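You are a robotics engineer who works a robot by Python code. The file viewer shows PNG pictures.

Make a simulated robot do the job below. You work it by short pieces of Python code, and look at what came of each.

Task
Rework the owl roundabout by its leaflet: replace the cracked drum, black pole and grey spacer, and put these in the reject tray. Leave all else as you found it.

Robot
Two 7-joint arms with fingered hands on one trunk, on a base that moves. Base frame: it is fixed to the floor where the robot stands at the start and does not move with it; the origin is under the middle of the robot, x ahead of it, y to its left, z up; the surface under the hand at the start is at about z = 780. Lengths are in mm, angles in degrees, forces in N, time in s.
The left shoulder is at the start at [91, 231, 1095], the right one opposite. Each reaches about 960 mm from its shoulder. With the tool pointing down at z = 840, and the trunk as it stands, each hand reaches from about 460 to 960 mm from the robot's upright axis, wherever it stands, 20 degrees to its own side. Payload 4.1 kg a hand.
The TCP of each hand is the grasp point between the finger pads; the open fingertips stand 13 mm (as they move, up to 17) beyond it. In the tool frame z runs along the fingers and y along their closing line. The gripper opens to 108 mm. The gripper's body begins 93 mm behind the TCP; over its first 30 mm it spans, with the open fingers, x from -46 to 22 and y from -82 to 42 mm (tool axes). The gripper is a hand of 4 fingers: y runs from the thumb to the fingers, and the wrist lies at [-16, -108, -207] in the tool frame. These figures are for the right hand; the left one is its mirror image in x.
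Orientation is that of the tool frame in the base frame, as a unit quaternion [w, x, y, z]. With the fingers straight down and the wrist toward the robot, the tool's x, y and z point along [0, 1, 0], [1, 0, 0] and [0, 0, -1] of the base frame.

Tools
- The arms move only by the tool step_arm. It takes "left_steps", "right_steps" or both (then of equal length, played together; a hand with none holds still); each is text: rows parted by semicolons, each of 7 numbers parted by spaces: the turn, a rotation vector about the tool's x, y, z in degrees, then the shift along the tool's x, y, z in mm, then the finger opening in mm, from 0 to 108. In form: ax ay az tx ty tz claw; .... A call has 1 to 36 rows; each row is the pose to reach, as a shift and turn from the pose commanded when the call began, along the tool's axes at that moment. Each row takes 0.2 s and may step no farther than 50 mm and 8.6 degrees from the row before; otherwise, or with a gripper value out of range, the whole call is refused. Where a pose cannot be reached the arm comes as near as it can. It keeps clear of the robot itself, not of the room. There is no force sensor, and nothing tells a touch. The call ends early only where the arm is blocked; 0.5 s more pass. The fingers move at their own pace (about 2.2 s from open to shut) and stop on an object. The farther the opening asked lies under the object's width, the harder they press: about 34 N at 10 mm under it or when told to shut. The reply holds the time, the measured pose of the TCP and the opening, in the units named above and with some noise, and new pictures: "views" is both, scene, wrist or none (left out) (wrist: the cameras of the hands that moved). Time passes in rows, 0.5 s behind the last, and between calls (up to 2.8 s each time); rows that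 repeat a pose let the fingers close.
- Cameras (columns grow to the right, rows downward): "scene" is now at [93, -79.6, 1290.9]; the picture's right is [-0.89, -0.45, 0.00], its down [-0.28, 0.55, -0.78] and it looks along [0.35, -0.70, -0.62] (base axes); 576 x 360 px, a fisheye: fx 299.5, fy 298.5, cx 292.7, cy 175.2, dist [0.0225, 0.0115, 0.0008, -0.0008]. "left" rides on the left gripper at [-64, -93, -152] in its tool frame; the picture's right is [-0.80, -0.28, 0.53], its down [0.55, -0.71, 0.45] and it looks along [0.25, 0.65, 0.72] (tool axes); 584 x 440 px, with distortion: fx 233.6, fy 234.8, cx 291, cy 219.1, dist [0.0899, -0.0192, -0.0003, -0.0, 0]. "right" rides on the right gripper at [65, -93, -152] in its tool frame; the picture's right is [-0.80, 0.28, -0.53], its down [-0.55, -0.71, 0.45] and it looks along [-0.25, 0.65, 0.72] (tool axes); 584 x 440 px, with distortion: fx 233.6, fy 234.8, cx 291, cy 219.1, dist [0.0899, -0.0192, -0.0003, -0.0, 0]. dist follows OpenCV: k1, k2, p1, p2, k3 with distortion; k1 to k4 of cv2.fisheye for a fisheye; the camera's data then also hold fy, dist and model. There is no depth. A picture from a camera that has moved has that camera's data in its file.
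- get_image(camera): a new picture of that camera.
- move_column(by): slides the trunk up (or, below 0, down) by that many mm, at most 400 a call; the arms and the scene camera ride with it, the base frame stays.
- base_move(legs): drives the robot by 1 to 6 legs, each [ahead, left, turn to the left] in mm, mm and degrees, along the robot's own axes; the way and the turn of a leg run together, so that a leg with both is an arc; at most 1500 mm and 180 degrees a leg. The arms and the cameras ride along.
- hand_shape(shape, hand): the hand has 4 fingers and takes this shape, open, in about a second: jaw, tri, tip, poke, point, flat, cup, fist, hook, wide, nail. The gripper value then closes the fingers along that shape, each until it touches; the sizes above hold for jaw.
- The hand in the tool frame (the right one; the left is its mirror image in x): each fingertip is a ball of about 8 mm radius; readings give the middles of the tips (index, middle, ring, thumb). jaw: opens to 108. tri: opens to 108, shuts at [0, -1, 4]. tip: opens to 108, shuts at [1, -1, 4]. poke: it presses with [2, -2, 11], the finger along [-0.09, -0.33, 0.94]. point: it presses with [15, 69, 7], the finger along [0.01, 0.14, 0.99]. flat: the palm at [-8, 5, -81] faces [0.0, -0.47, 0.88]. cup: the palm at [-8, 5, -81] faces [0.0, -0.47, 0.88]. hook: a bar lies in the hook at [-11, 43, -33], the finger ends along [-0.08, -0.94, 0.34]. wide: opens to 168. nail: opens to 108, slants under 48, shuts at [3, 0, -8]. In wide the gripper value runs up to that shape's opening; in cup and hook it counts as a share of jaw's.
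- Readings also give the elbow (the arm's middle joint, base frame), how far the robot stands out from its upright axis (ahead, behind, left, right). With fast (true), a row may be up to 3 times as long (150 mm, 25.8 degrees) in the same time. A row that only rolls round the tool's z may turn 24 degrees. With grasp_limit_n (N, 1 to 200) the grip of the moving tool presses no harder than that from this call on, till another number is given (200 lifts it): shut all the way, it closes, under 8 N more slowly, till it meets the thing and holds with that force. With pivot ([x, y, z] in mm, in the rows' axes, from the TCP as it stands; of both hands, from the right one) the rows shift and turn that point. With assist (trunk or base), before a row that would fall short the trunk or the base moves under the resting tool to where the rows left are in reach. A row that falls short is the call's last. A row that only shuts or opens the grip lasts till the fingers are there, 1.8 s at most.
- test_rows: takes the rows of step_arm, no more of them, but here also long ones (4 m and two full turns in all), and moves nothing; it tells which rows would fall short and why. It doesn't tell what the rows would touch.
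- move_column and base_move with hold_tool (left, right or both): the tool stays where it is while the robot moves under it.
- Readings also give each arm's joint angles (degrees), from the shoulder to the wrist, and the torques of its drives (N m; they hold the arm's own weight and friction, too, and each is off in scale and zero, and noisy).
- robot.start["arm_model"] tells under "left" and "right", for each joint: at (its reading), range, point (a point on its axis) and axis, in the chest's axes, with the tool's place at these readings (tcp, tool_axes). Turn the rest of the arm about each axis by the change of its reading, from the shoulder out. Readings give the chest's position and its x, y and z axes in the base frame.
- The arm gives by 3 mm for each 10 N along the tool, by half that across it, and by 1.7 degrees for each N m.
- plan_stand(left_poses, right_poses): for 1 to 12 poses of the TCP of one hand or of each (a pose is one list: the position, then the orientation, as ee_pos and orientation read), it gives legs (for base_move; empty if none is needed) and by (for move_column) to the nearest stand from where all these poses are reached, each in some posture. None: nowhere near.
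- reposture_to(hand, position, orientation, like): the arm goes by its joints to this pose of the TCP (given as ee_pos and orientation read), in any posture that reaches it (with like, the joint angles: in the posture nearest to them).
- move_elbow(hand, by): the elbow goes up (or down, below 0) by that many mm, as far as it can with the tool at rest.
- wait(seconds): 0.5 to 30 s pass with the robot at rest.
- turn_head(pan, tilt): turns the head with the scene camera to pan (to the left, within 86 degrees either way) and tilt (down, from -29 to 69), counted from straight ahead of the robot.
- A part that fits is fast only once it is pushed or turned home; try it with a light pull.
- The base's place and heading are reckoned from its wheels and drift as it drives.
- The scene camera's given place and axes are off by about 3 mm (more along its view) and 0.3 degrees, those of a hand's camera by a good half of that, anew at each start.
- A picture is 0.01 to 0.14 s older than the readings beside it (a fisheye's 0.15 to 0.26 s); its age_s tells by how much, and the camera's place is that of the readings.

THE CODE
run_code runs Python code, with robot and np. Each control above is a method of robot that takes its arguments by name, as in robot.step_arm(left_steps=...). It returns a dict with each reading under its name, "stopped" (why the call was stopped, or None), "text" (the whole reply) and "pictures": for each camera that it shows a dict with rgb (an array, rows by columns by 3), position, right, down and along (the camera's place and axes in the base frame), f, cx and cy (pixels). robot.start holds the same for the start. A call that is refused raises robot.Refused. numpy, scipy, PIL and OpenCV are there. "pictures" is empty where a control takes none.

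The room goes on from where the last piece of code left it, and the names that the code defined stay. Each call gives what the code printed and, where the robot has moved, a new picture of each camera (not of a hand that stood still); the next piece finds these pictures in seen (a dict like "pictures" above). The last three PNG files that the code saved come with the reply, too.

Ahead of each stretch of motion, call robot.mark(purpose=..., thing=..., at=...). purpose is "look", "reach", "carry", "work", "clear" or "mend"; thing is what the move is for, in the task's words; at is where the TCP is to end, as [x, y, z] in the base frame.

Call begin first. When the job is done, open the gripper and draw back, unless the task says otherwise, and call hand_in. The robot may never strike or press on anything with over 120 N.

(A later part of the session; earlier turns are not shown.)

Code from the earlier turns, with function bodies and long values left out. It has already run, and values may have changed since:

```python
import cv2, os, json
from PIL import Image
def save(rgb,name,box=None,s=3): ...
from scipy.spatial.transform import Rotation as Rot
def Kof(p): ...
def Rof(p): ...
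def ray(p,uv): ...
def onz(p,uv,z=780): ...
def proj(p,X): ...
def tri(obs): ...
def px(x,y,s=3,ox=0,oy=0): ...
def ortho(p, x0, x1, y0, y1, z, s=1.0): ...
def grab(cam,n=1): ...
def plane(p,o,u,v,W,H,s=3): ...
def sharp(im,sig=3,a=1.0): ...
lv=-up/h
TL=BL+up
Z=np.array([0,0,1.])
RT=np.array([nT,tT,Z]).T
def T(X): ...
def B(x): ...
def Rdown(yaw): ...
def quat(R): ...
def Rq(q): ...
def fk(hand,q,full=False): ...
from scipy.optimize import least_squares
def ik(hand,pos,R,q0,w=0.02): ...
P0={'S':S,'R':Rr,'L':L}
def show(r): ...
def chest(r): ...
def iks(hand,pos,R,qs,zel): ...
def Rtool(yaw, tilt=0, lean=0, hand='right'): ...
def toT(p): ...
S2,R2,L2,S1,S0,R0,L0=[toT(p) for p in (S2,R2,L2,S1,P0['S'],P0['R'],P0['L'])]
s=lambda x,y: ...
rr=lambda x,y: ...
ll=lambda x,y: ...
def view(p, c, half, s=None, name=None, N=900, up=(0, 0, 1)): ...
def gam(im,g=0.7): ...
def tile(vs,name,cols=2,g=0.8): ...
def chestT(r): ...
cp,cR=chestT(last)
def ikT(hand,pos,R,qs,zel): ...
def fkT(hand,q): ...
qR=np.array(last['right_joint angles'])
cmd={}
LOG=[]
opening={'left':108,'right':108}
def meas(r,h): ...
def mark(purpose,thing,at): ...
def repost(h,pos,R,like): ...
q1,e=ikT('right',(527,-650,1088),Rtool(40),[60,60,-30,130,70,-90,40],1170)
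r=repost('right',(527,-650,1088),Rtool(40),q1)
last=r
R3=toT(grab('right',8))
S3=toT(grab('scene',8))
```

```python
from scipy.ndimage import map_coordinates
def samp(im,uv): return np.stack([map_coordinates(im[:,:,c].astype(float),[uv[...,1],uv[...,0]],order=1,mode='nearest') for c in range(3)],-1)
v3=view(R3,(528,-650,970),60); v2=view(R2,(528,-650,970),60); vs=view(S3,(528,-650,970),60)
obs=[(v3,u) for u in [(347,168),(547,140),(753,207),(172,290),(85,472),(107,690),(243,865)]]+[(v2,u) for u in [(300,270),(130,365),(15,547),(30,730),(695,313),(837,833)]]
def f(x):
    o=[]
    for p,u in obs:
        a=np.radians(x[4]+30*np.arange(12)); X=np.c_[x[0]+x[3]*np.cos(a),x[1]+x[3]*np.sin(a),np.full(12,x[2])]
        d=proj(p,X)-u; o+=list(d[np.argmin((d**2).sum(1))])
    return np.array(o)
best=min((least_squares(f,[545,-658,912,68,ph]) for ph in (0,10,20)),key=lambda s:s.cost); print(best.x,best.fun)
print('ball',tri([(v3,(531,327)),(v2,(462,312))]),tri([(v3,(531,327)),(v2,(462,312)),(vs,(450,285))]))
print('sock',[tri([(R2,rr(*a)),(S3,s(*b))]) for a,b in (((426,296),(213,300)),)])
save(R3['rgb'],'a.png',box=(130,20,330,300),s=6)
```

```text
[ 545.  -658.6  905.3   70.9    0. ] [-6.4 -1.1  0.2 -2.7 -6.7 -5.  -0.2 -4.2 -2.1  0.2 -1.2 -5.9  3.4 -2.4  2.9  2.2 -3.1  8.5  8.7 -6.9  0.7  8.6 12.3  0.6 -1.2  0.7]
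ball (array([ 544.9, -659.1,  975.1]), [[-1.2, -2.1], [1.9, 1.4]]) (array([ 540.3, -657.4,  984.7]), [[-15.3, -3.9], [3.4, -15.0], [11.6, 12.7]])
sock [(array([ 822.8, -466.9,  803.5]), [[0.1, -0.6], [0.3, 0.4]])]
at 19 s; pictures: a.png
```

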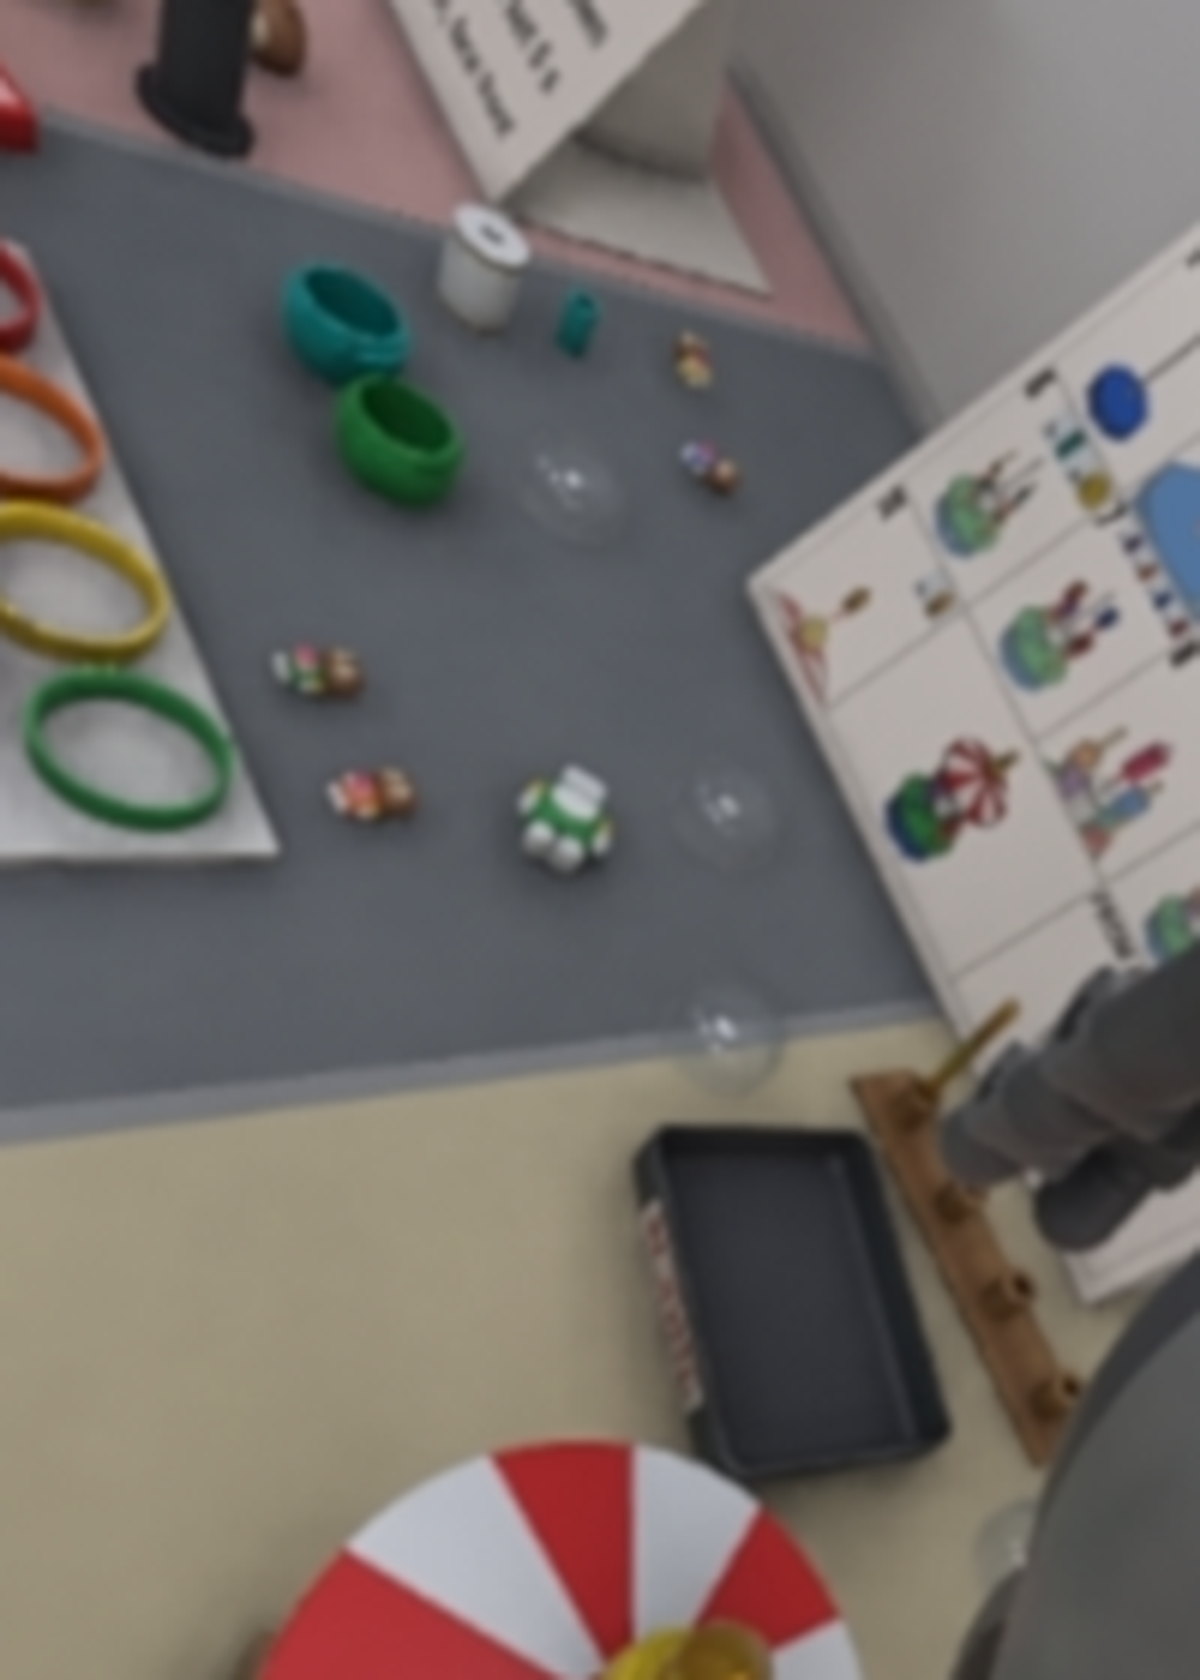

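```python
def plan(h,wps,acc=14.,start=None):
    # wps: dicts p, R (opt), v (mm/row), b (blend radius at this point), o (opening from the start of this leg)
    p0,R0_=start if start is not None else cmd[h]
    K=[np.r_[p0,0,0,0]]; Rl=R0_; vs=[]; bs=[0]; os_=[]; o=opening[h]
    for w in wps:
        Rl=w.get('R',Rl); o=w.get('o',o)
        K.append(np.r_[np.array(w['p'],float),np.degrees(Rot.from_matrix(R0_.T@Rl).as_rotvec())]); vs.append(w.get('v',40)); bs.append(w.get('b',25)); os_.append(o)
    K=np.array(K); n=len(K)-1; W=np.array([1,1,1,5.5,5.5,5.5])
    ln=lambda d: np.maximum(np.linalg.norm(d[...,:3],axis=-1),5.5*np.linalg.norm(d[...,3:],axis=-1))
    Ls=np.maximum(ln(np.diff(K,axis=0)),1e-6); pts=[];V=[];O=[]
    fa=[0]*(n+1); fb=[0]*(n+1)
    for i in range(1,n):
        fa[i]=min(bs[i]/Ls[i-1],.5 if i>1 else .9); fb[i]=min(bs[i]/Ls[i],.5 if i<n-1 else .9)
    for i in range(n):
        a=K[i]+(K[i+1]-K[i])*fb[i]; b=K[i+1]-(K[i+1]-K[i])*fa[i+1]
        for u in np.linspace(0,1,60,endpoint=False): pts.append(a+(b-a)*u); V.append(vs[i]); O.append(os_[i])
        if i<n-1:
            c=K[i+1]+(K[i+2]-K[i+1])*fb[i+1]
            d1=(K[i+1]-K[i])*W; d2=(K[i+2]-K[i+1])*W; ang=np.arccos(np.clip(d1@d2/np.linalg.norm(d1)/np.linalg.norm(d2),-1,1))
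            vc=max(4,np.sqrt(acc*max(ln(c-b),1)/max(ang,.05)))
            for u in np.linspace(0,1,40,endpoint=False):
                pts.append((1-u)**2*b+2*u*(1-u)*K[i+1]+u*u*c); V.append(min(vc,max(vs[i],vs[i+1]))); O.append(os_[i] if u<.5 else os_[i+1])
    pts.append(K[-1]); V.append(0); O.append(os_[-1])
    pts=np.array(pts); ds=ln(np.diff(pts,axis=0)); V=np.array(V,float); V[0]=0
    for i in range(len(ds)): V[i+1]=min(V[i+1],np.sqrt(V[i]**2+2*acc*ds[i]))
    for i in range(len(ds)-1,-1,-1): V[i]=min(V[i],np.sqrt(V[i+1]**2+2*acc*ds[i]))
    t=np.r_[0,np.cumsum(2*ds/np.maximum(V[1:]+V[:-1],1e-6))]
    N=max(1,int(np.ceil(t[-1]))); tt=np.arange(1,N+1)*t[-1]/N
    out=[]
    for x in tt:
        k=np.array([np.interp(x,t,pts[:,j]) for j in range(6)])
        out.append((k[:3],R0_@Rot.from_rotvec(np.radians(k[3:])).as_matrix(),O[min(np.searchsorted(t,x),len(O)-1)]))
    return out
def rowtxt(h,rows):
    p0,R0_=cmd[h]
    return '; '.join(' '.join('%.3f'%v for v in np.r_[np.degrees(Rot.from_matrix(R0_.T@R).as_rotvec()),R0_.T@(p-p0),o]) for p,R,o in rows)
def play(rows,quiet=False,**kw):
    global last
    N=max(len(v) for v in rows.values()); rows={h:v+[v[-1]]*(N-len(v)) for h,v in rows.items()}
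    assert N<=36,N
    r=robot.step_arm(**{h+'_steps':rowtxt(h,v) for h,v in rows.items()},**kw); last=r
    for h,v in rows.items():
        cmd[h]=(v[-1][0].copy(),v[-1][1].copy()); opening[h]=v[-1][2]
        p,R=meas(r,h); e=p-cmd[h][0]; er=np.degrees(Rot.from_matrix(R@cmd[h][1].T).as_rotvec())
        LOG.append(dict(h=h,cmd=cmd[h],p=p,R=R,tips=np.array(r[h+'_fingertips']),q=r[h+'_joint angles'],tq=r[h+'_joint torques'],t=r['time'],o=r[h+'_opening']))
        if not quiet: print(h,'rows',N,'cmd',cmd[h][0],'err',e,np.round(er,2).tolist(),'open',r[h+'_opening'],'tips',r[h+'_fingertips'],'\n   q',r[h+'_joint angles'],'tq',r[h+'_joint torques'],'elb',T(r[h+'_elbow']),'t',r['time'])
    extra=[l for l in r['text'].split('\n') if not l.startswith(('time','left_','right_','trunk travel','robot x','stands out','chest','head pan'))]
    if r['stopped'] or extra: print('!!',r['stopped'],extra)
    if r['stopped'] or any('short' in l for l in extra): raise RuntimeError('stopped')
    return r
def go(h,wps,acc=14.,**kw): return play({h:plan(h,wps,acc)},**kw)
def grip(h,o,n=None,**kw):
    if n is not None: kw['grasp_limit_n']=n
    return play({h:[(cmd[h][0],cmd[h][1],o)]},**kw)
mark('reach','finial',(543,-659,985))
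rows=plan('right',[dict(p=(543,-659,1028),o=48,v=15)]); print(len(rows))
r=play({'right':rows})
R4=toT(grab('right',8)); S4=toT(grab('scene',8))
tile([view(R4,(543,-659,975),70),view(S4,(543,-659,1010),120)],'a.png')
```

```text
6
right rows 6 cmd [ 543. -659. 1028.] err [-0.5 -0.4 -0.7] [0.0, 0.0, -0.01] open 48.1 tips [[8.7, 32.6, 3.3], [-10.6, 30.2, 3.8], [-26.9, -7.9, -60.1], [-2.8, -32.5, 2.5]] 
   q [61.9, 73.2, -40.9, 126.0, 82.8, -70.3, 27.3] tq [17.11, 8.59, 8.96, -1.89, -1.47, 0.58, 0.09] elb [ 254.1 -992.1 1134.6] t 20.8
!! None ["right joints allow a turn about the tool's z of: [140.0, -190.0]"]
at 21 s; pictures: scene, right, a.png
```

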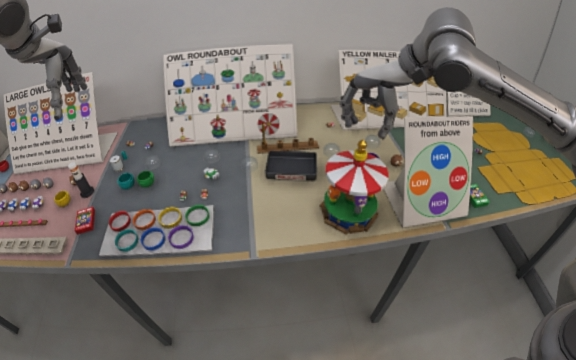

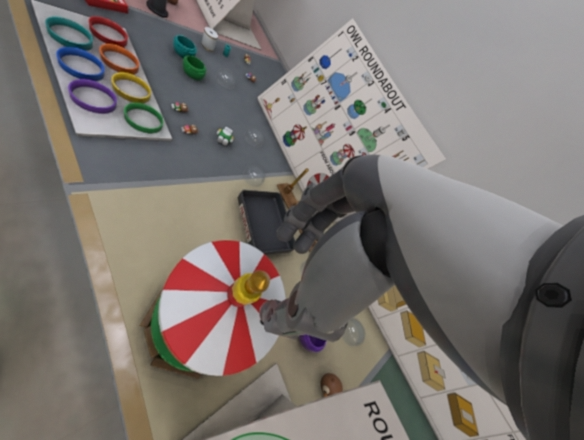

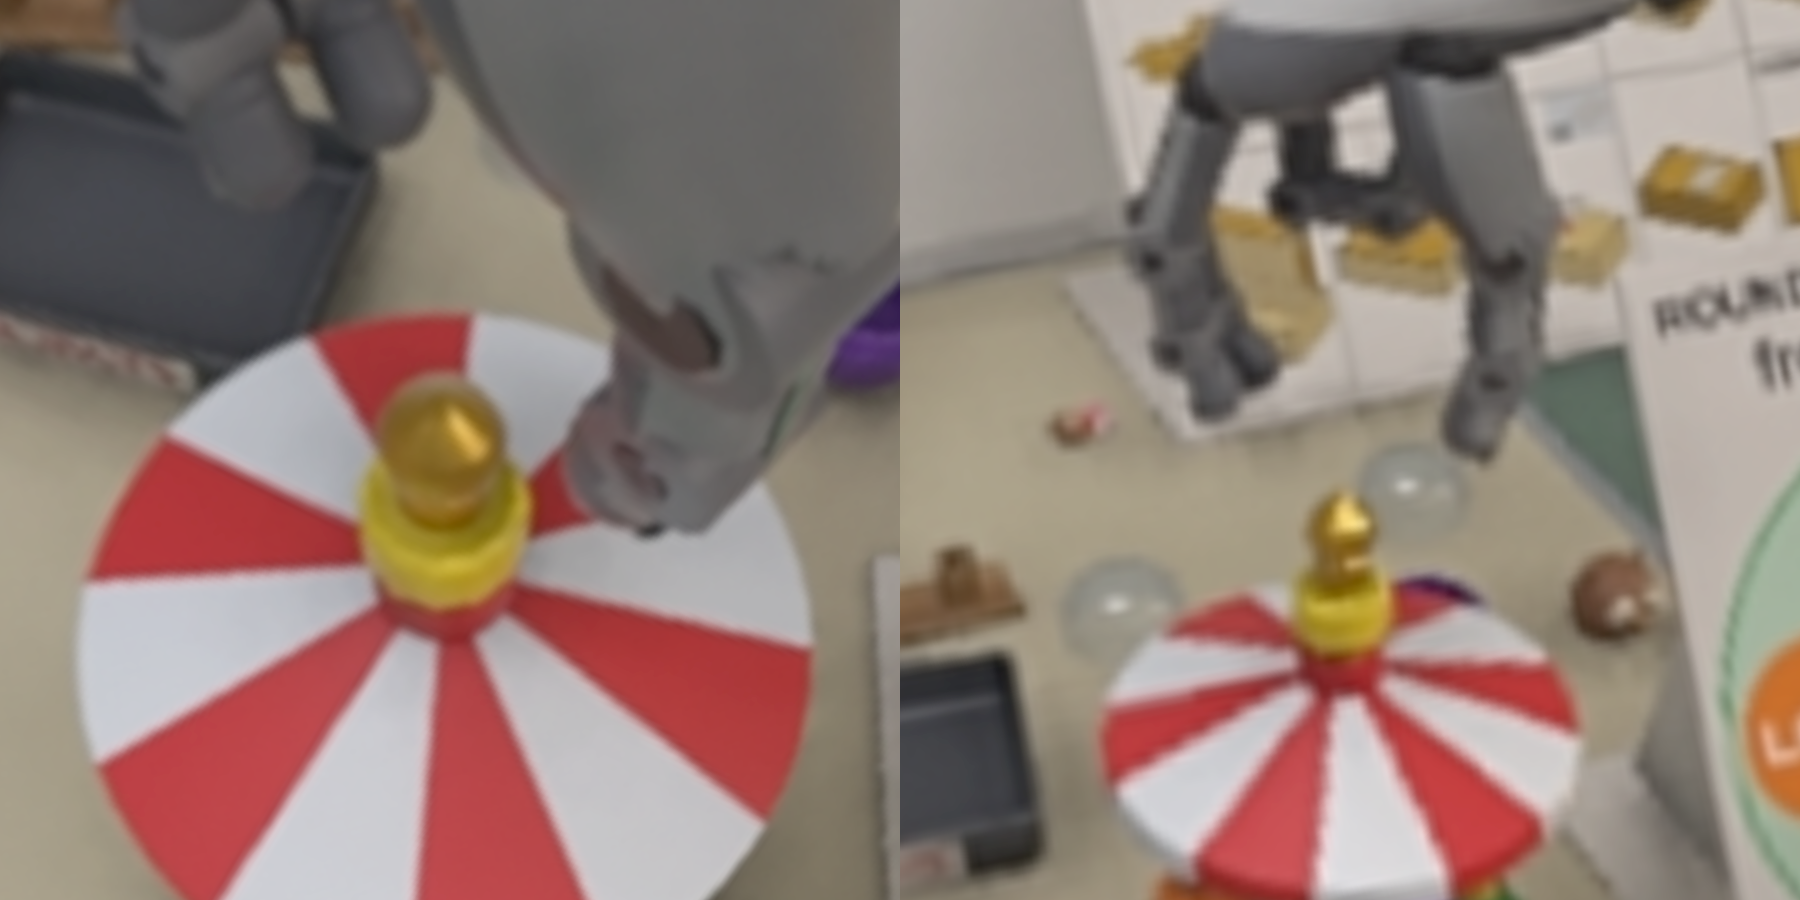

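```python
PIC=dict(S0=S0,R0=R0,L0=L0,S1=S1,S2=S2,R2=R2,L2=L2,R3=R3,R4=R4)
# the three scene pictures at this stand share one pose: average it
Sm=dict(S2)
for k in ('position','right','down','along'): Sm[k]=np.mean([S2[k],S3[k],S4[k]],0)
PIC['S2']=Sm
for p in (S2,S3,S4): print(p['position'],np.round(p['along'],4).tolist())
def planeimg(p,o,u,v,W,H,s=1):
    a=np.arange(0,W,1/s); b=np.arange(0,H,1/s); Bv,A=np.meshgrid(b,a,indexing='ij')
    X=o+A.ravel()[:,None]*u+Bv.ravel()[:,None]*v
    uv=proj(p,X).astype(np.float32); c=(X-p['position'])@p['along']/np.linalg.norm(X-p['position'],axis=1)
    uv[c<0.45]=-99
    return cv2.remap(p['rgb'],uv[:,0].reshape(A.shape),uv[:,1].reshape(A.shape),cv2.INTER_CUBIC)
TRK=[]
def match_plane(o,u,v,W,H,ref,names,hw=18,sr=22,thr=.88,nmax=60):
    o=np.array(o,float); G={}
    for k in names:
        G[k]=cv2.GaussianBlur(planeimg(PIC[k],o,u,v,W,H).astype(np.float32),(0,0),1.6)
    g=G[ref].mean(2); cs=cv2.goodFeaturesToTrack(g,nmax,0.03,22,blockSize=15)[:,0].round().astype(int); out=[]
    for x,y in cs:
        if min(x,y,W-x-1,H-y-1)<hw+sr: continue
        t=G[ref][y-hw:y+hw+1,x-hw:x+hw+1]; tr={ref:proj(PIC[ref],o+x*u+y*v)}
        for k in names:
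            if k==ref: continue
            w=G[k][y-hw-sr:y+hw+sr+1,x-hw-sr:x+hw+sr+1]
            m=cv2.matchTemplate(w,t,cv2.TM_CCOEFF_NORMED); j,i=np.unravel_index(m.argmax(),m.shape)
            if m[j,i]<thr or min(i,j)==0 or max(i,j)==2*sr: continue
            dx=.5*(m[j,i-1]-m[j,i+1])/(m[j,i-1]-2*m[j,i]+m[j,i+1]); dy=.5*(m[j-1,i]-m[j+1,i])/(m[j-1,i]-2*m[j,i]+m[j+1,i])
            tr[k]=proj(PIC[k],o+(x+i-sr+dx)*u+(y+j-sr+dy)*v)
        if len(tr)>=3: out.append(tr)
    return out,G
lu_=np.array([0,-1.,0]); lv_=T(lv); oL=T(TL)-45*lu_-45*lv_
t1,G=match_plane(oL,lu_,lv_,520,390,'R2',list(PIC)); print(len(t1),{k:sum(k in t for t in t1) for k in PIC})
tile([G[k].astype(np.uint8) for k in PIC],'a.png',3)
cv_=np.array([-.52,0,-.854]); oC=np.array([480,-740,785.])-300*cv_
t2,G=match_plane(oC,lu_,cv_,290,350,'S2',['S0','S1','S2','R2','R3','R4']); print(len(t2),{k:sum(k in t for t in t2) for k in PIC})
tile([G[k].astype(np.uint8) for k in G],'b.png',6)
t3,G=match_plane((960,80,790),lu_,np.array([-1.,0,0]),760,560,'R4',list(PIC),hw=16,thr=.9,nmax=100); print(len(t3),{k:sum(k in t for t in t3) for k in PIC})
tile([G[k].astype(np.uint8) for k in PIC],'c.png',3)
```

```text
[  87.3 -450.4 1333.8] [0.7334, -0.1053, -0.6716]
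[  87.9 -450.6 1335.4] [0.7331, -0.1051, -0.672]
[  87.9 -450.7 1335.4] [0.7331, -0.1051, -0.672]
53 {'S0': 52, 'R0': 42, 'L0': 6, 'S1': 21, 'S2': 53, 'R2': 53, 'L2': 35, 'R3': 37, 'R4': 41}
27 {'S0': 26, 'R0': 0, 'L0': 0, 'S1': 27, 'S2': 27, 'R2': 21, 'L2': 0, 'R3': 0, 'R4': 0}
45 {'S0': 12, 'R0': 32, 'L0': 2, 'S1': 10, 'S2': 20, 'R2': 28, 'L2': 10, 'R3': 44, 'R4': 45}
at 21 s; pictures: a.png, b.png
```

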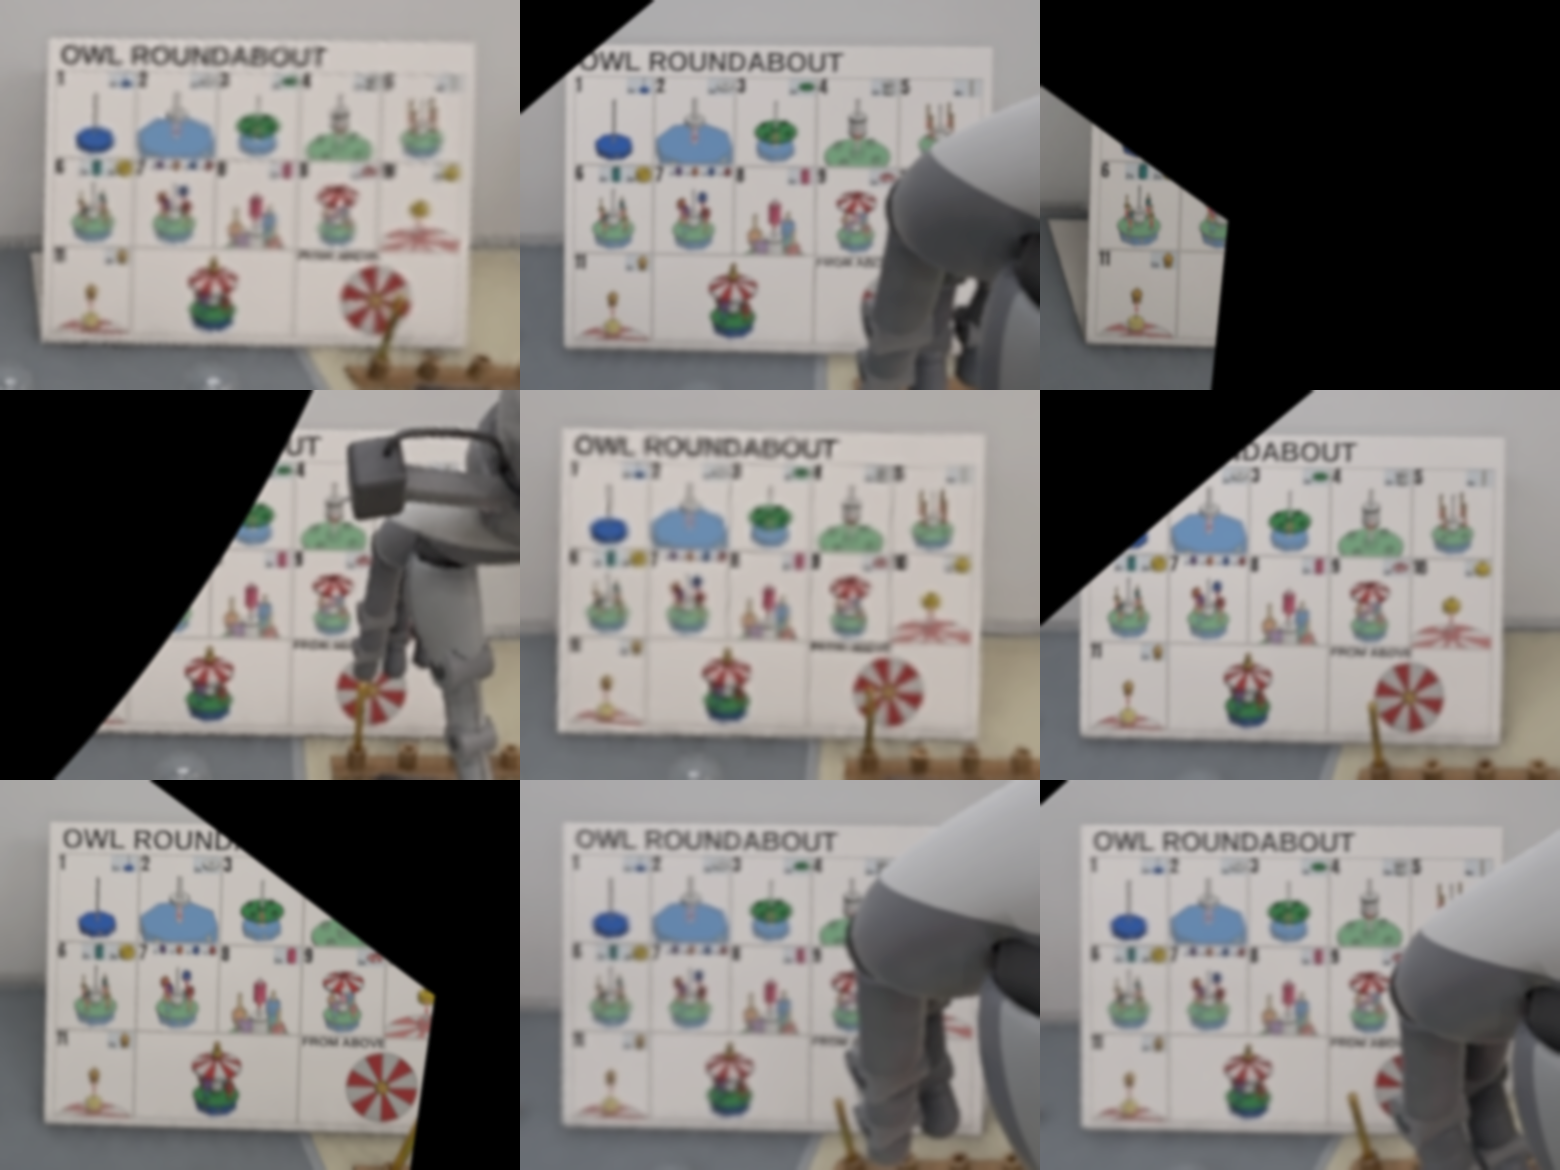

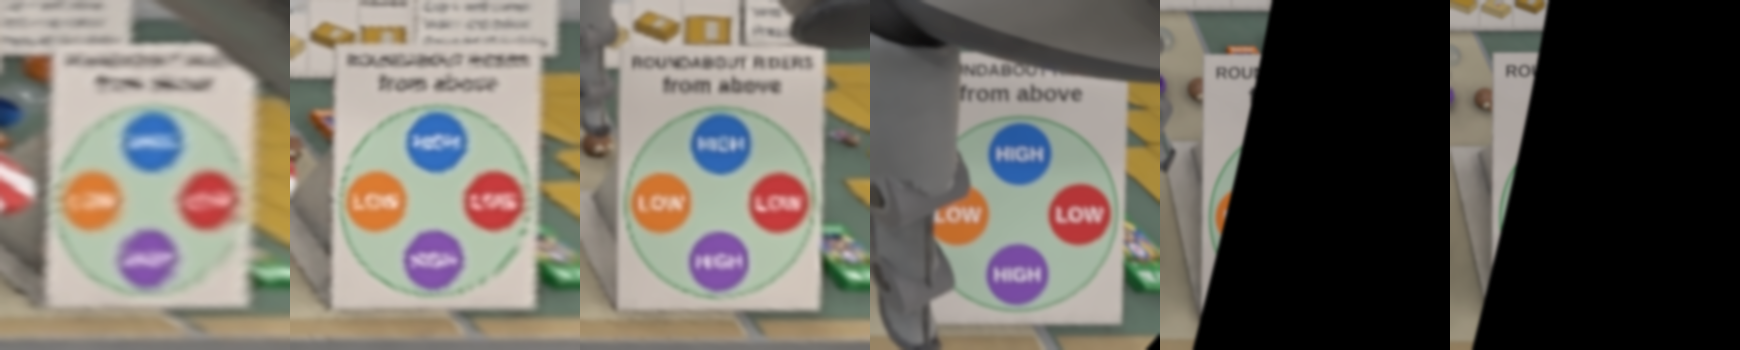

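```python
def back(v,p,uv): # pixel of a derived view -> pixel of the source picture
    return proj(p,np.array(v['position'])+300*ray(v,uv))
v4=view(R4,(543,-659,975),70)
cobs=[('R3',back(v3,R3,u)) for u in [(347,168),(547,140),(753,207),(172,290),(85,472),(107,690),(243,865)]]
cobs+=[('R2',np.array(rr(*u))) for u in [(315,1243),(437,1392),(297,1062),(368,908),(602,1445),(478,830),(615,830),(733,895),(858,1140)]]
cobs+=[('R4',back(v4,R4,u)) for u in [(313,337),(472,315),(165,437),(87,580),(101,765),(810,650),(765,822)]]
cobs+=[('S2',np.array(s(*u))) for u in [(860,660),(987,728),(1145,738),(775,563),(780,465),(1268,695),(1330,598),(1315,508),(975,362),(875,398)]]
a=np.radians(30*np.arange(12)); Xc=np.c_[543+71*np.cos(a),-658+71*np.sin(a),np.full(12,908)]
ct={}
for k,u in cobs:
    d=np.linalg.norm(proj(PIC[k],Xc)-u,axis=1); ct.setdefault('c%d'%d.argmin(),{})[k]=u
r3=lambda x,y:px(x,y,6,130,20); s7=lambda x,y:px(x,y,7,60,110)
named={k:v for k,v in ct.items() if len(v)>1}
named['ball']={'R3':back(v3,R3,(531,327)),'R2':back(v2,R2,(462,312)),'R4':back(v4,R4,(441,436)),'S2':back(vs,S3,(450,285)),'R0':back(view(R0,(535,-650,970),60),R0,(452,312))}
named['drum']={'S0':px(184,677),'R0':px(373,121),'L0':(404,201),'L2':ll(198,763),'S2':s7(380,343),'R3':r3(491,235)}
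named['teal']={'S0':px(184,653),'R0':px(449,146),'L2':ll(202,683),'S2':s7(441,294),'R3':r3(580,298)}
named['paper1']={'S0':px(725,692),'R0':px(287,857),'S2':s7(1063,972)}
named['paper2']={'S0':px(612,612),'R0':px(537,670),'S2':s7(1073,664),'R3':r3(280,854),'L2':ll(1478,937)}
named['poletop']={'S2':s(204,120),'R2':rr(502,163),'R3':r3(1012,1006)}
named['sock3']={'S2':s(497,266),'R2':rr(627,476),'R3':r3(1022,1288)}
named['sock4']={'S2':s(638,256),'R2':rr(720,561),'R3':r3(1070,1388)}
named['rackFL']={'S2':s(156,380),'R2':rr(331,319),'L2':ll(1402,252),'R3':r3(850,1080)}
named['leafBL']={'S0':px(316,570),'R0':px(645,326),'L2':ll(477,505),'S2':s7(766,254),'R3':r3(746,584)}
from scipy.sparse import lil_matrix
def adj(p,mount,noise,st=None):
    R=Rof(p); o=np.array(p['position'],float)
    o=o+R@mount[:3]; R=R@Rot.from_rotvec(np.radians(mount[3:])).as_matrix()
    o=o+noise[:3]; R=Rot.from_rotvec(np.radians(noise[3:])).as_matrix()@R
    if st is not None:
        Q=Rot.from_euler('z',st[2],degrees=True).as_matrix(); o=Q@o+[st[0],st[1],0]; R=Q@R
    q=dict(p); q['position']=o; q['right'],q['down'],q['along']=R.T; return q
def bundle(tracks,names):
    keys=list(PIC); nP=len(keys); X0=np.array([tri([(PIC[k],u) for k,u in t.items()])[0] for t in tracks])
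    idx={k:[i for i,t in enumerate(tracks) if k in t] for k in keys}; UV={k:np.array([tracks[i][k] for i in idx[k]],float) for k in keys}
    nC=18+6+6*nP
    sg=np.r_[[2.5,2.5,4,.25,.25,.25],[1.5,1.5,1.5,.17,.17,.17]*2,[15,15,1.5]*2,[.6,.6,.6,.06,.06,.06]*nP]
    def cams(x):
        return {k:adj(PIC[k],x[6*'SRL'.index(k[0]):][:6],x[24+6*j:30+6*j],x[18:21] if k[1:]=='0' else x[21:24] if k[1:]=='1' else None) for j,k in enumerate(keys)}
    def f(x):
        C=cams(x); X=x[nC:].reshape(-1,3)
        e=np.concatenate([(proj(C[k],X[idx[k]])-UV[k]).ravel()/.3 for k in keys])
        return np.r_[np.sign(e)*np.sqrt(4*np.log1p(e*e/4)),x[:nC]/sg]
    x=np.r_[np.zeros(nC),X0.ravel()]; m=len(f(x)); J=lil_matrix((m,len(x)),dtype=int); row=0
    for k in keys:
        for i in idx[k]: J[row:row+2,:nC]=1; J[row:row+2,nC+3*i:nC+3*i+3]=1; row+=2
    J[row:,:nC]=1
    from scipy.optimize._numdiff import approx_derivative,group_columns
    Jc=J.tocsr(); g=group_columns(Jc); lam=1e-4
    for it in range(40):
        r_=f(x); A=approx_derivative(f,x,sparsity=(Jc,g),abs_step=1e-4,method='2-point').toarray(); H=A.T@A
        while True:
            dx=-np.linalg.solve(H+lam*np.diag(np.diag(H)),A.T@r_)
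            if (f(x+dx)**2).sum()<=(r_**2).sum() or lam>1e3: lam/=5; break
            lam*=8
        x=x+dx
        if np.abs(dx).max()<.01: break
    cov=np.sqrt(np.diag(np.linalg.inv(H))); C=cams(x); X=x[nC:].reshape(-1,3)
    for k in keys: print(k,'median err',np.round(np.median(np.linalg.norm(proj(C[k],X[idx[k]])-UV[k],axis=1)),2),np.round(x[24+6*keys.index(k):][:6],2).tolist())
    for j,c in enumerate('SRL'): print(c,np.round(x[6*j:6*j+6],2).tolist(),np.round(cov[6*j:6*j+6],2).tolist())
    print('stands',np.round(x[18:24],2).tolist())
    for i,n in enumerate(names): print(n,X[i],cov[nC+3*i:][:3],{k:np.round(proj(C[k],X[i])-u,1).tolist() for k,u in tracks[i].items()})
    return x,C,X
xb,CAM,Xb=bundle(list(named.values())+t1+t2,list(named))
```

```text
S0 median err 0.08 [0.03, -0.03, 0.23, -0.01, -0.01, 0.01]
R0 median err 0.06 [0.1, -0.03, 0.51, 0.03, -0.04, -0.03]
L0 median err 0.09 [-0.13, 0.06, 0.16, -0.01, -0.0, 0.01]
S1 median err 0.09 [0.0, 0.0, -0.02, -0.02, 0.0, -0.0]
S2 median err 0.09 [-0.09, 0.13, -0.21, -0.0, 0.03, -0.02]
R2 median err 0.06 [0.55, -0.63, -0.01, -0.03, 0.02, 0.05]
L2 median err 0.06 [0.09, 0.16, -0.21, 0.02, -0.0, 0.01]
R3 median err 0.08 [-0.28, 0.69, -0.48, -0.06, 0.04, 0.04]
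R4 median err 0.05 [-0.28, -0.35, 0.04, 0.05, -0.04, -0.07]
S [-2.12, 0.64, -1.29, -0.01, 0.38, -0.06] [1.28, 1.36, 1.67, 0.08, 0.1, 0.09]
R [1.43, -1.2, 1.33, 0.05, 0.11, 0.04] [0.99, 1.09, 1.03, 0.09, 0.09, 0.09]
L [-0.98, 0.95, 0.58, -0.05, -0.13, -0.11] [1.28, 1.17, 1.1, 0.13, 0.12, 0.1]
stands [-0.05, 4.46, -0.09, 0.03, 0.9, -0.0]
c1 [ 603.1 -624.1  915.4] [1.5 1.2 2.2] {'R3': [0.2, -0.0], 'R2': [-0.1, 0.4], 'R4': [-0.0, 0.0], 'S2': [-2.1, -0.2]}
c0 [ 609.8 -657.2  918.3] [1.5 1.2 2.1] {'R3': [-0.1, -0.1], 'R2': [-0.0, -0.0], 'R4': [0.0, 0.1], 'S2': [-0.1, -0.1]}
c2 [ 576.1 -598.   917. ] [1.3 1.1 1.9] {'R3': [-0.1, -0.2], 'R2': [-0.1, 0.6], 'R4': [0.4, -0.2], 'S2': [0.2, 0.1]}
c3 [ 543.4 -588.9  916. ] [1.1 1.1 1.9] {'R3': [0.2, -0.2], 'R2': [-0.6, 0.1], 'R4': [0.0, 0.2], 'S2': [0.1, -0.3]}
c4 [ 507.9 -598.6  915.4] [1.  1.1 1.9] {'R3': [0.0, 0.3], 'R2': [0.5, -0.1], 'R4': [-0.2, -0.1], 'S2': [-0.9, 0.1]}
c5 [ 483.2 -622.5  914.7] [1.1 1.2 2. ] {'R3': [-0.3, 0.2], 'R2': [1.0, -1.2], 'S2': [-0.5, 0.1]}
c6 [ 471.5 -657.4  918.1] [1.3 1.3 2.3] {'R2': [-0.1, -0.1], 'S2': [0.3, 0.0]}
c7 [ 483.8 -693.2  914.4] [1.4 1.5 2.5] {'R2': [-0.1, -0.1], 'S2': [0.4, 0.0]}
c9 [ 540.8 -725.8  919. ] [1.3 1.5 2.2] {'R4': [0.0, -0.0], 'S2': [0.0, 0.0]}
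c8 [ 507.6 -717.1  919.8] [1.2 1.4 2.1] {'R4': [0.0, -0.1], 'S2': [0.3, 0.1]}
ball [ 542.1 -657.8  984.8] [1.1 1.2 1.5] {'R3': [-0.0, -0.2], 'R2': [0.3, -0.0], 'R4': [-0.2, 0.5], 'S2': [-0.6, -0.3], 'R0': [0.0, -0.1]}
drum [799.1  -1.1 820.1] [2.  2.  2.1] {'S0': [-0.3, -0.3], 'R0': [0.0, 0.0], 'L0': [-0.1, 0.3], 'L2': [0.2, -0.0], 'S2': [0.1, -0.1], 'R3': [-0.1, 0.0]}
teal [847.5 -10.3 808. ] [2.3 2.1 2.3] {'S0': [-0.0, -0.3], 'R0': [-0.2, 0.0], 'L2': [0.1, 0.0], 'S2': [-0.4, 0.1], 'R3': [0.4, 0.2]}
paper1 [ 469.1 -325.9  785.3] [1.1 1.2 2.2] {'S0': [0.1, -0.2], 'R0': [0.0, -0.1], 'S2': [-0.0, 0.4]}
paper2 [ 602.3 -325.4  786.9] [1.2 1.2 2. ] {'S0': [0.7, -0.2], 'R0': [-0.1, -0.1], 'S2': [0.1, 0.1], 'R3': [-0.3, 0.1], 'L2': [-0.1, -0.2]}
poletop [ 820.5 -470.7  875.4] [2.8 1.3 2.5] {'S2': [-0.0, 0.0], 'R2': [0.1, 0.1], 'R3': [-0.0, -0.1]}
sock3 [ 822.4 -566.5  805.8] [3.3 1.4 3.4] {'S2': [0.1, 0.3], 'R2': [0.2, 0.1], 'R3': [0.1, -0.5]}
sock4 [ 818.7 -613.9  808.5] [3.3 1.5 3.3] {'S2': [-0.0, 0.2], 'R2': [0.4, 0.1], 'R3': [-0.0, -0.3]}
rackFL [ 805.9 -448.7  782.8] [1.9 1.2 2.2] {'S2': [0.1, 0.2], 'R2': [0.1, -0.4], 'L2': [0.1, 0.3], 'R3': [0.5, 0.0]}
leafBL [ 886.3 -161.   783.9] [2.4 1.7 2.4] {'S0': [-0.2, -0.3], 'R0': [-0.4, 0.2], 'L2': [0.0, 0.2], 'S2': [0.0, -0.5], 'R3': [0.1, 0.2]}
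at 21 s; pictures: none, as the robot has not moved
```

```python
MNT={c:xb[6*j:6*j+6].copy() for j,c in enumerate(('scene','right','left'))}
def cam(name,n=8): return adj(toT(grab(name,n)),MNT[name],np.zeros(6))
def circ(c,r,R=np.eye(3),n=72):
    a=np.linspace(0,2*np.pi,n+1); return np.array(c,float)+np.c_[r*np.cos(a),r*np.sin(a),0*a]@R.T
def draw(v,curves,col=(0,255,255),dots=True):
    im=np.ascontiguousarray(v['rgb'].copy())
    for c in curves:
        uv=proj(v,np.array(c).reshape(-1,3))
        if dots:
            for u in uv: cv2.circle(im,(int(u[0]*16),int(u[1]*16)),18,col,-1,cv2.LINE_AA,4)
        else: cv2.polylines(im,[(uv*16).astype(np.int32)],False,col,1,cv2.LINE_AA,4)
    w=dict(v); w['rgb']=im; return w
def side(p,c,w,z0,z1,s=7):
    o=np.array(p['position']); a=np.array([c[0]-o[0],c[1]-o[1],0]); a/=np.linalg.norm(a); u=np.cross(a,Z)
    im=gam(planeimg(p,np.array([c[0],c[1],z1])-u*w,u,-Z,2*w,z1-z0,s),.8).copy()
    for z in range(int(np.ceil(z0/10)*10),z1,10):
        y=int((z1-z)*s); cv2.line(im,(0,y),(25,y),(0,255,255),1); cv2.putText(im,str(z),(28,y+5),0,.5,(0,255,255),1,cv2.LINE_AA)
        for x in range(-int(w//10)*10,int(w),10): cv2.circle(im,(int((x+w)*s),y),1,(0,255,255),-1)
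    return im
AX=np.array([541.8,-657.7])
Image.fromarray(np.hstack([side(CAM[k],AX,35,915,1015,9) for k in ('R0','S0','R4')])).save('a.png')
Image.fromarray(np.hstack([side(CAM[k],AX,85,740,930,5) for k in ('S0','S2')])).save('b.png')
```

```text
at 21 s; pictures: a.png, b.png
```

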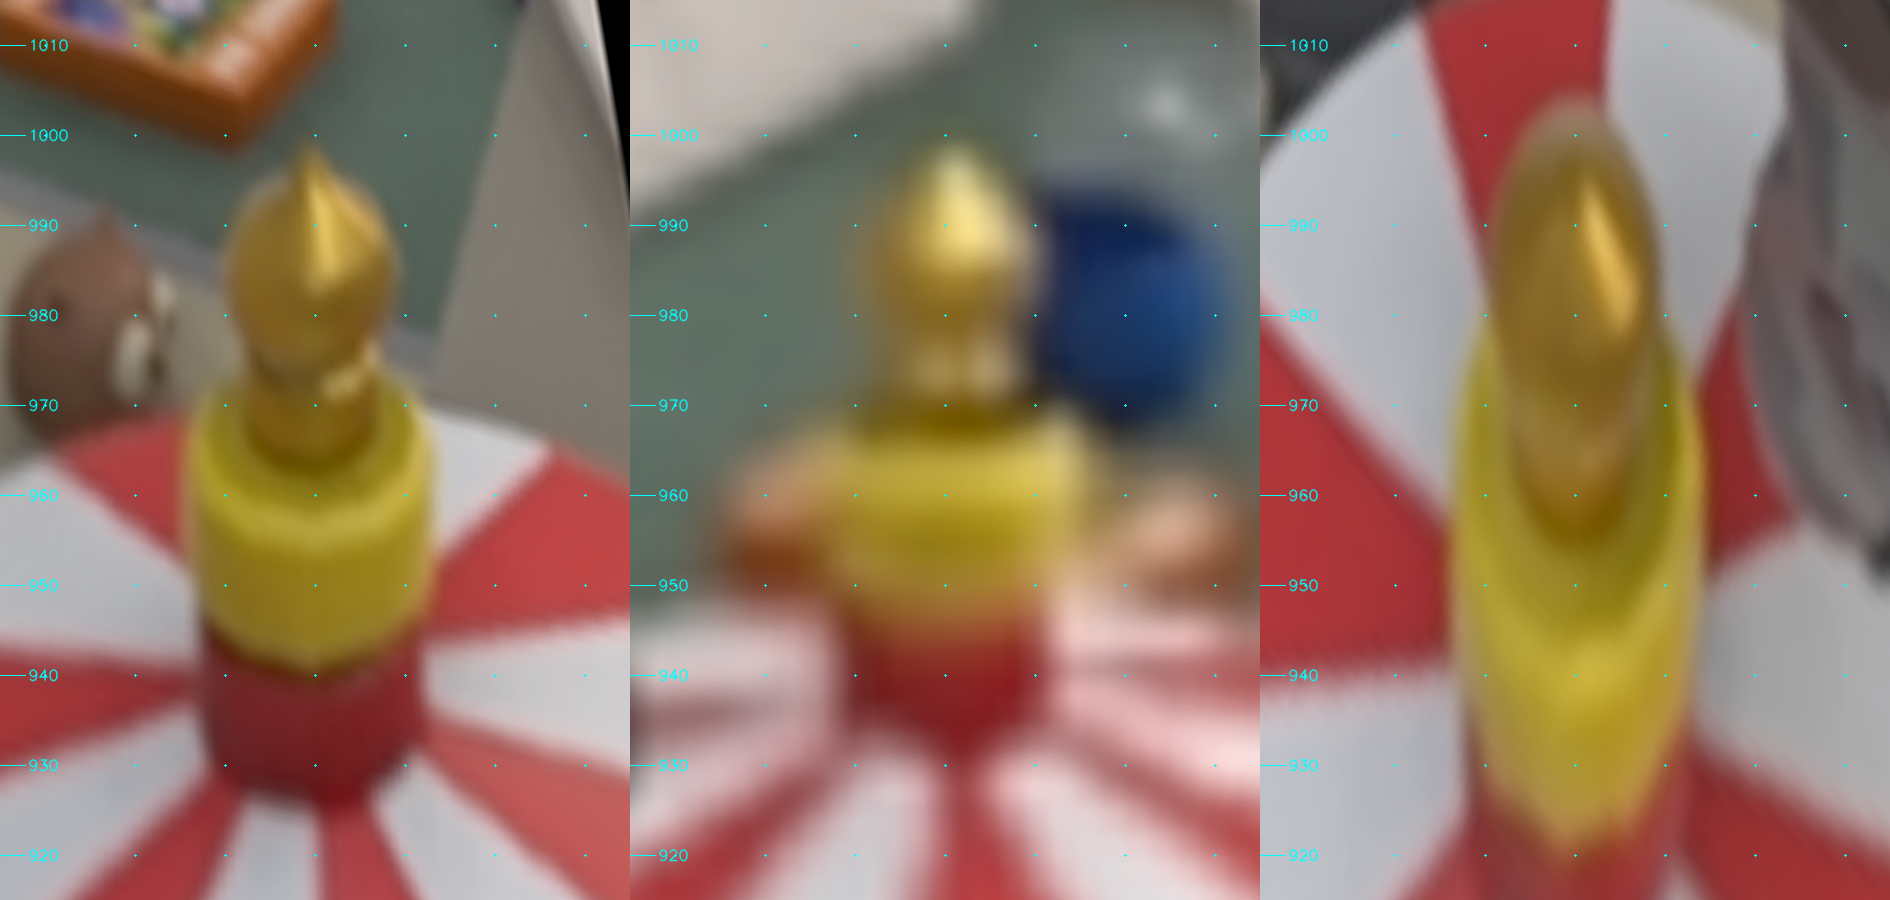

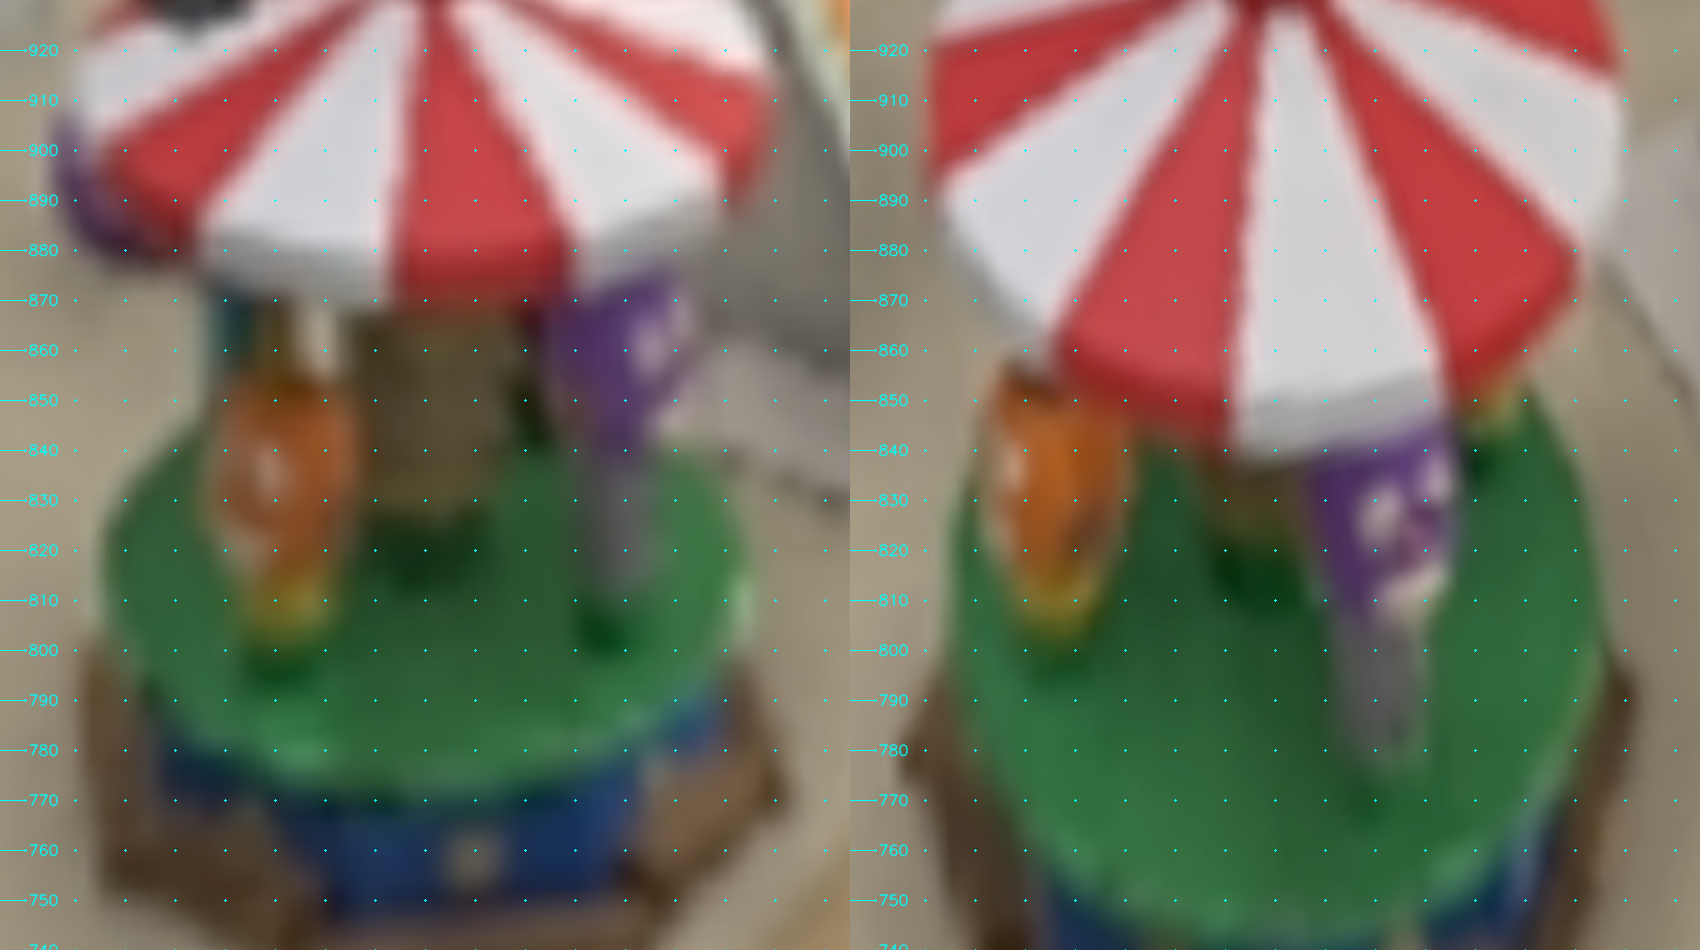

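```python
import re
_play=play
def play(rows,quiet=False,**kw):
    global last
    N=max(len(v) for v in rows.values()); rows={h:v+[v[-1]]*(N-len(v)) for h,v in rows.items()}
    assert N<=36,N
    r=robot.step_arm(**{h+'_steps':rowtxt(h,v) for h,v in rows.items()},**kw); last=r
    for h,v in rows.items():
        cmd[h]=(v[-1][0].copy(),v[-1][1].copy()); opening[h]=v[-1][2]
        p,R=meas(r,h); e=p-cmd[h][0]; er=np.degrees(Rot.from_matrix(R@cmd[h][1].T).as_rotvec())
        LOG.append(dict(h=h,cmd=cmd[h],p=p,R=R,tips=np.array(r[h+'_fingertips']),q=r[h+'_joint angles'],tq=r[h+'_joint torques'],t=r['time'],o=r[h+'_opening']))
        if not quiet: print(h,'rows',N,'cmd',cmd[h][0],'err',e,np.round(er,2).tolist(),'open',r[h+'_opening'],'tips',r[h+'_fingertips'],'\n   q',r[h+'_joint angles'],'tq',r[h+'_joint torques'],'elb',T(r[h+'_elbow']),'t',r['time'])
    extra=[l for l in r['text'].split('\n') if not l.startswith(('time','left_','right_','trunk travel','robot x','stands out','chest','head pan')) and 'joints allow' not in l]
    if r['stopped'] or extra: print('!!',r['stopped'],extra)
    if r['stopped'] or any('short' in l for l in extra): raise RuntimeError('stopped')
    return r
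def tipc(h,tips=None,use=(0,1,3)):
    # centre (tool frame) and radius of the upright cylinder that the three tips touch
    t=np.array(last[h+'_fingertips'] if tips is None else tips)[list(use)]; R=cmd[h][1]; w=t@R.T
    A=2*(w[1:,:2]-w[0,:2]); b=(w[1:,:2]**2).sum(1)-(w[0,:2]**2).sum(); c=np.linalg.solve(A,b)
    return c,np.linalg.norm(w[0,:2]-c)-8,w[:,2].mean()
mark('reach','finial',(540.5,-657.6,986.5))
go('right',[dict(p=(540.5,-657.6,986.5),o=32,v=14)])
R5=cam('right')
grip('right',0,20); print(tipc('right'))
R6=cam('right'); S6=cam('scene')
tile([view(R5,(*AX,975),45),view(R6,(*AX,975),45),view(S6,(*AX,985),70)],'a.png',3)
```

```text
right rows 4 cmd [ 540.5 -657.6  986.5] err [-0.1 -0.8  0.2] [0.0, 0.0, -0.01] open 33.6 tips [[9.2, 24.3, 3.1], [-9.2, 24.1, 3.3], [-26.9, -7.9, -60.1], [-2.2, -24.2, 2.8]] 
   q [57.3, 72.3, -42.7, 127.7, 77.2, -67.3, 28.3] tq [16.43, 9.2, 9.51, -1.65, -1.44, 0.63, 0.05] elb [ 252.2 -997.7 1114.6] t 22.0
right rows 1 cmd [ 540.5 -657.6  986.5] err [ 0.9  0.6 -1.2] [0.0, 0.0, -0.01] open 11.4 tips [[9.9, 9.3, 3.9], [-8.6, 13.2, 3.8], [-27.2, -6.9, -62.1], [-0.2, -15.6, 3.2]] 
   q [57.4, 72.3, -42.8, 127.7, 77.1, -67.4, 28.4] tq [16.26, 9.99, 9.37, -1.0, -1.47, 0.61, 0.03] elb [ 252.2 -997.7 1114.6] t 23.5
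(array([ 0.8, -1.7]), np.float64(7.239645051923329), np.float64(-3.633333333333333))
at 24 s; pictures: scene, right
```

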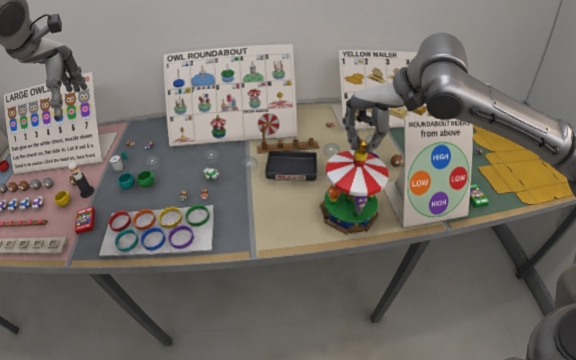

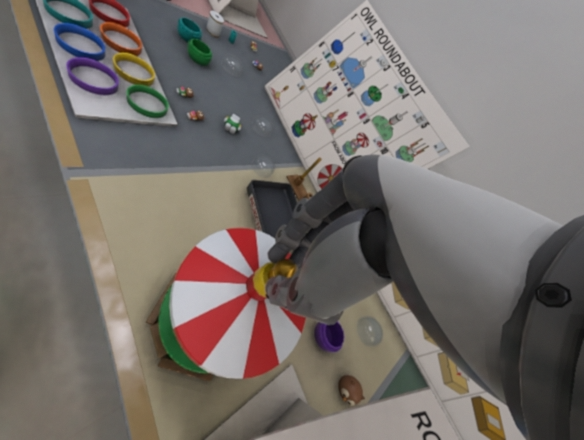

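```python
def tile(vs,name,cols=2,g=0.8):
    ims=[gam(v['rgb'] if isinstance(v,dict) else v,g) for v in vs]
    while len(ims)%cols: ims.append(np.zeros_like(ims[0]))
    im=np.vstack([np.hstack(ims[i:i+cols]) for i in range(0,len(ims),cols)])
    k=min(1,1800/max(im.shape[:2])); im=cv2.resize(im,None,fx=k,fy=k,interpolation=cv2.INTER_AREA)
    Image.fromarray(im).save(name)
def ball(v,c,r):
    a=np.array(c)-v['position']; a/=np.linalg.norm(a); u=np.cross(a,[0.01,0.02,1]); u/=np.linalg.norm(u)
    return circ(c,r,np.array([u,np.cross(a,u),a]).T,36)
def tipsW(h,i=-1):
    l=[x for x in LOG if x['h']==h][i]; return l['p']+l['tips']@l['R'].T
out=[]
for p,i in ((R5,-2),(R6,-1),(S6,-1)):
    v=view(p,(*AX,982),40); out.append(draw(draw(v,[ball(v,c,8) for c in tipsW('right',i)[[0,1,3]]]),[ball(v,(*AX,985),9.3)],(255,0,255)))
tile(out,'a.png',2)
```

```text
at 24 s; pictures: a.png
```

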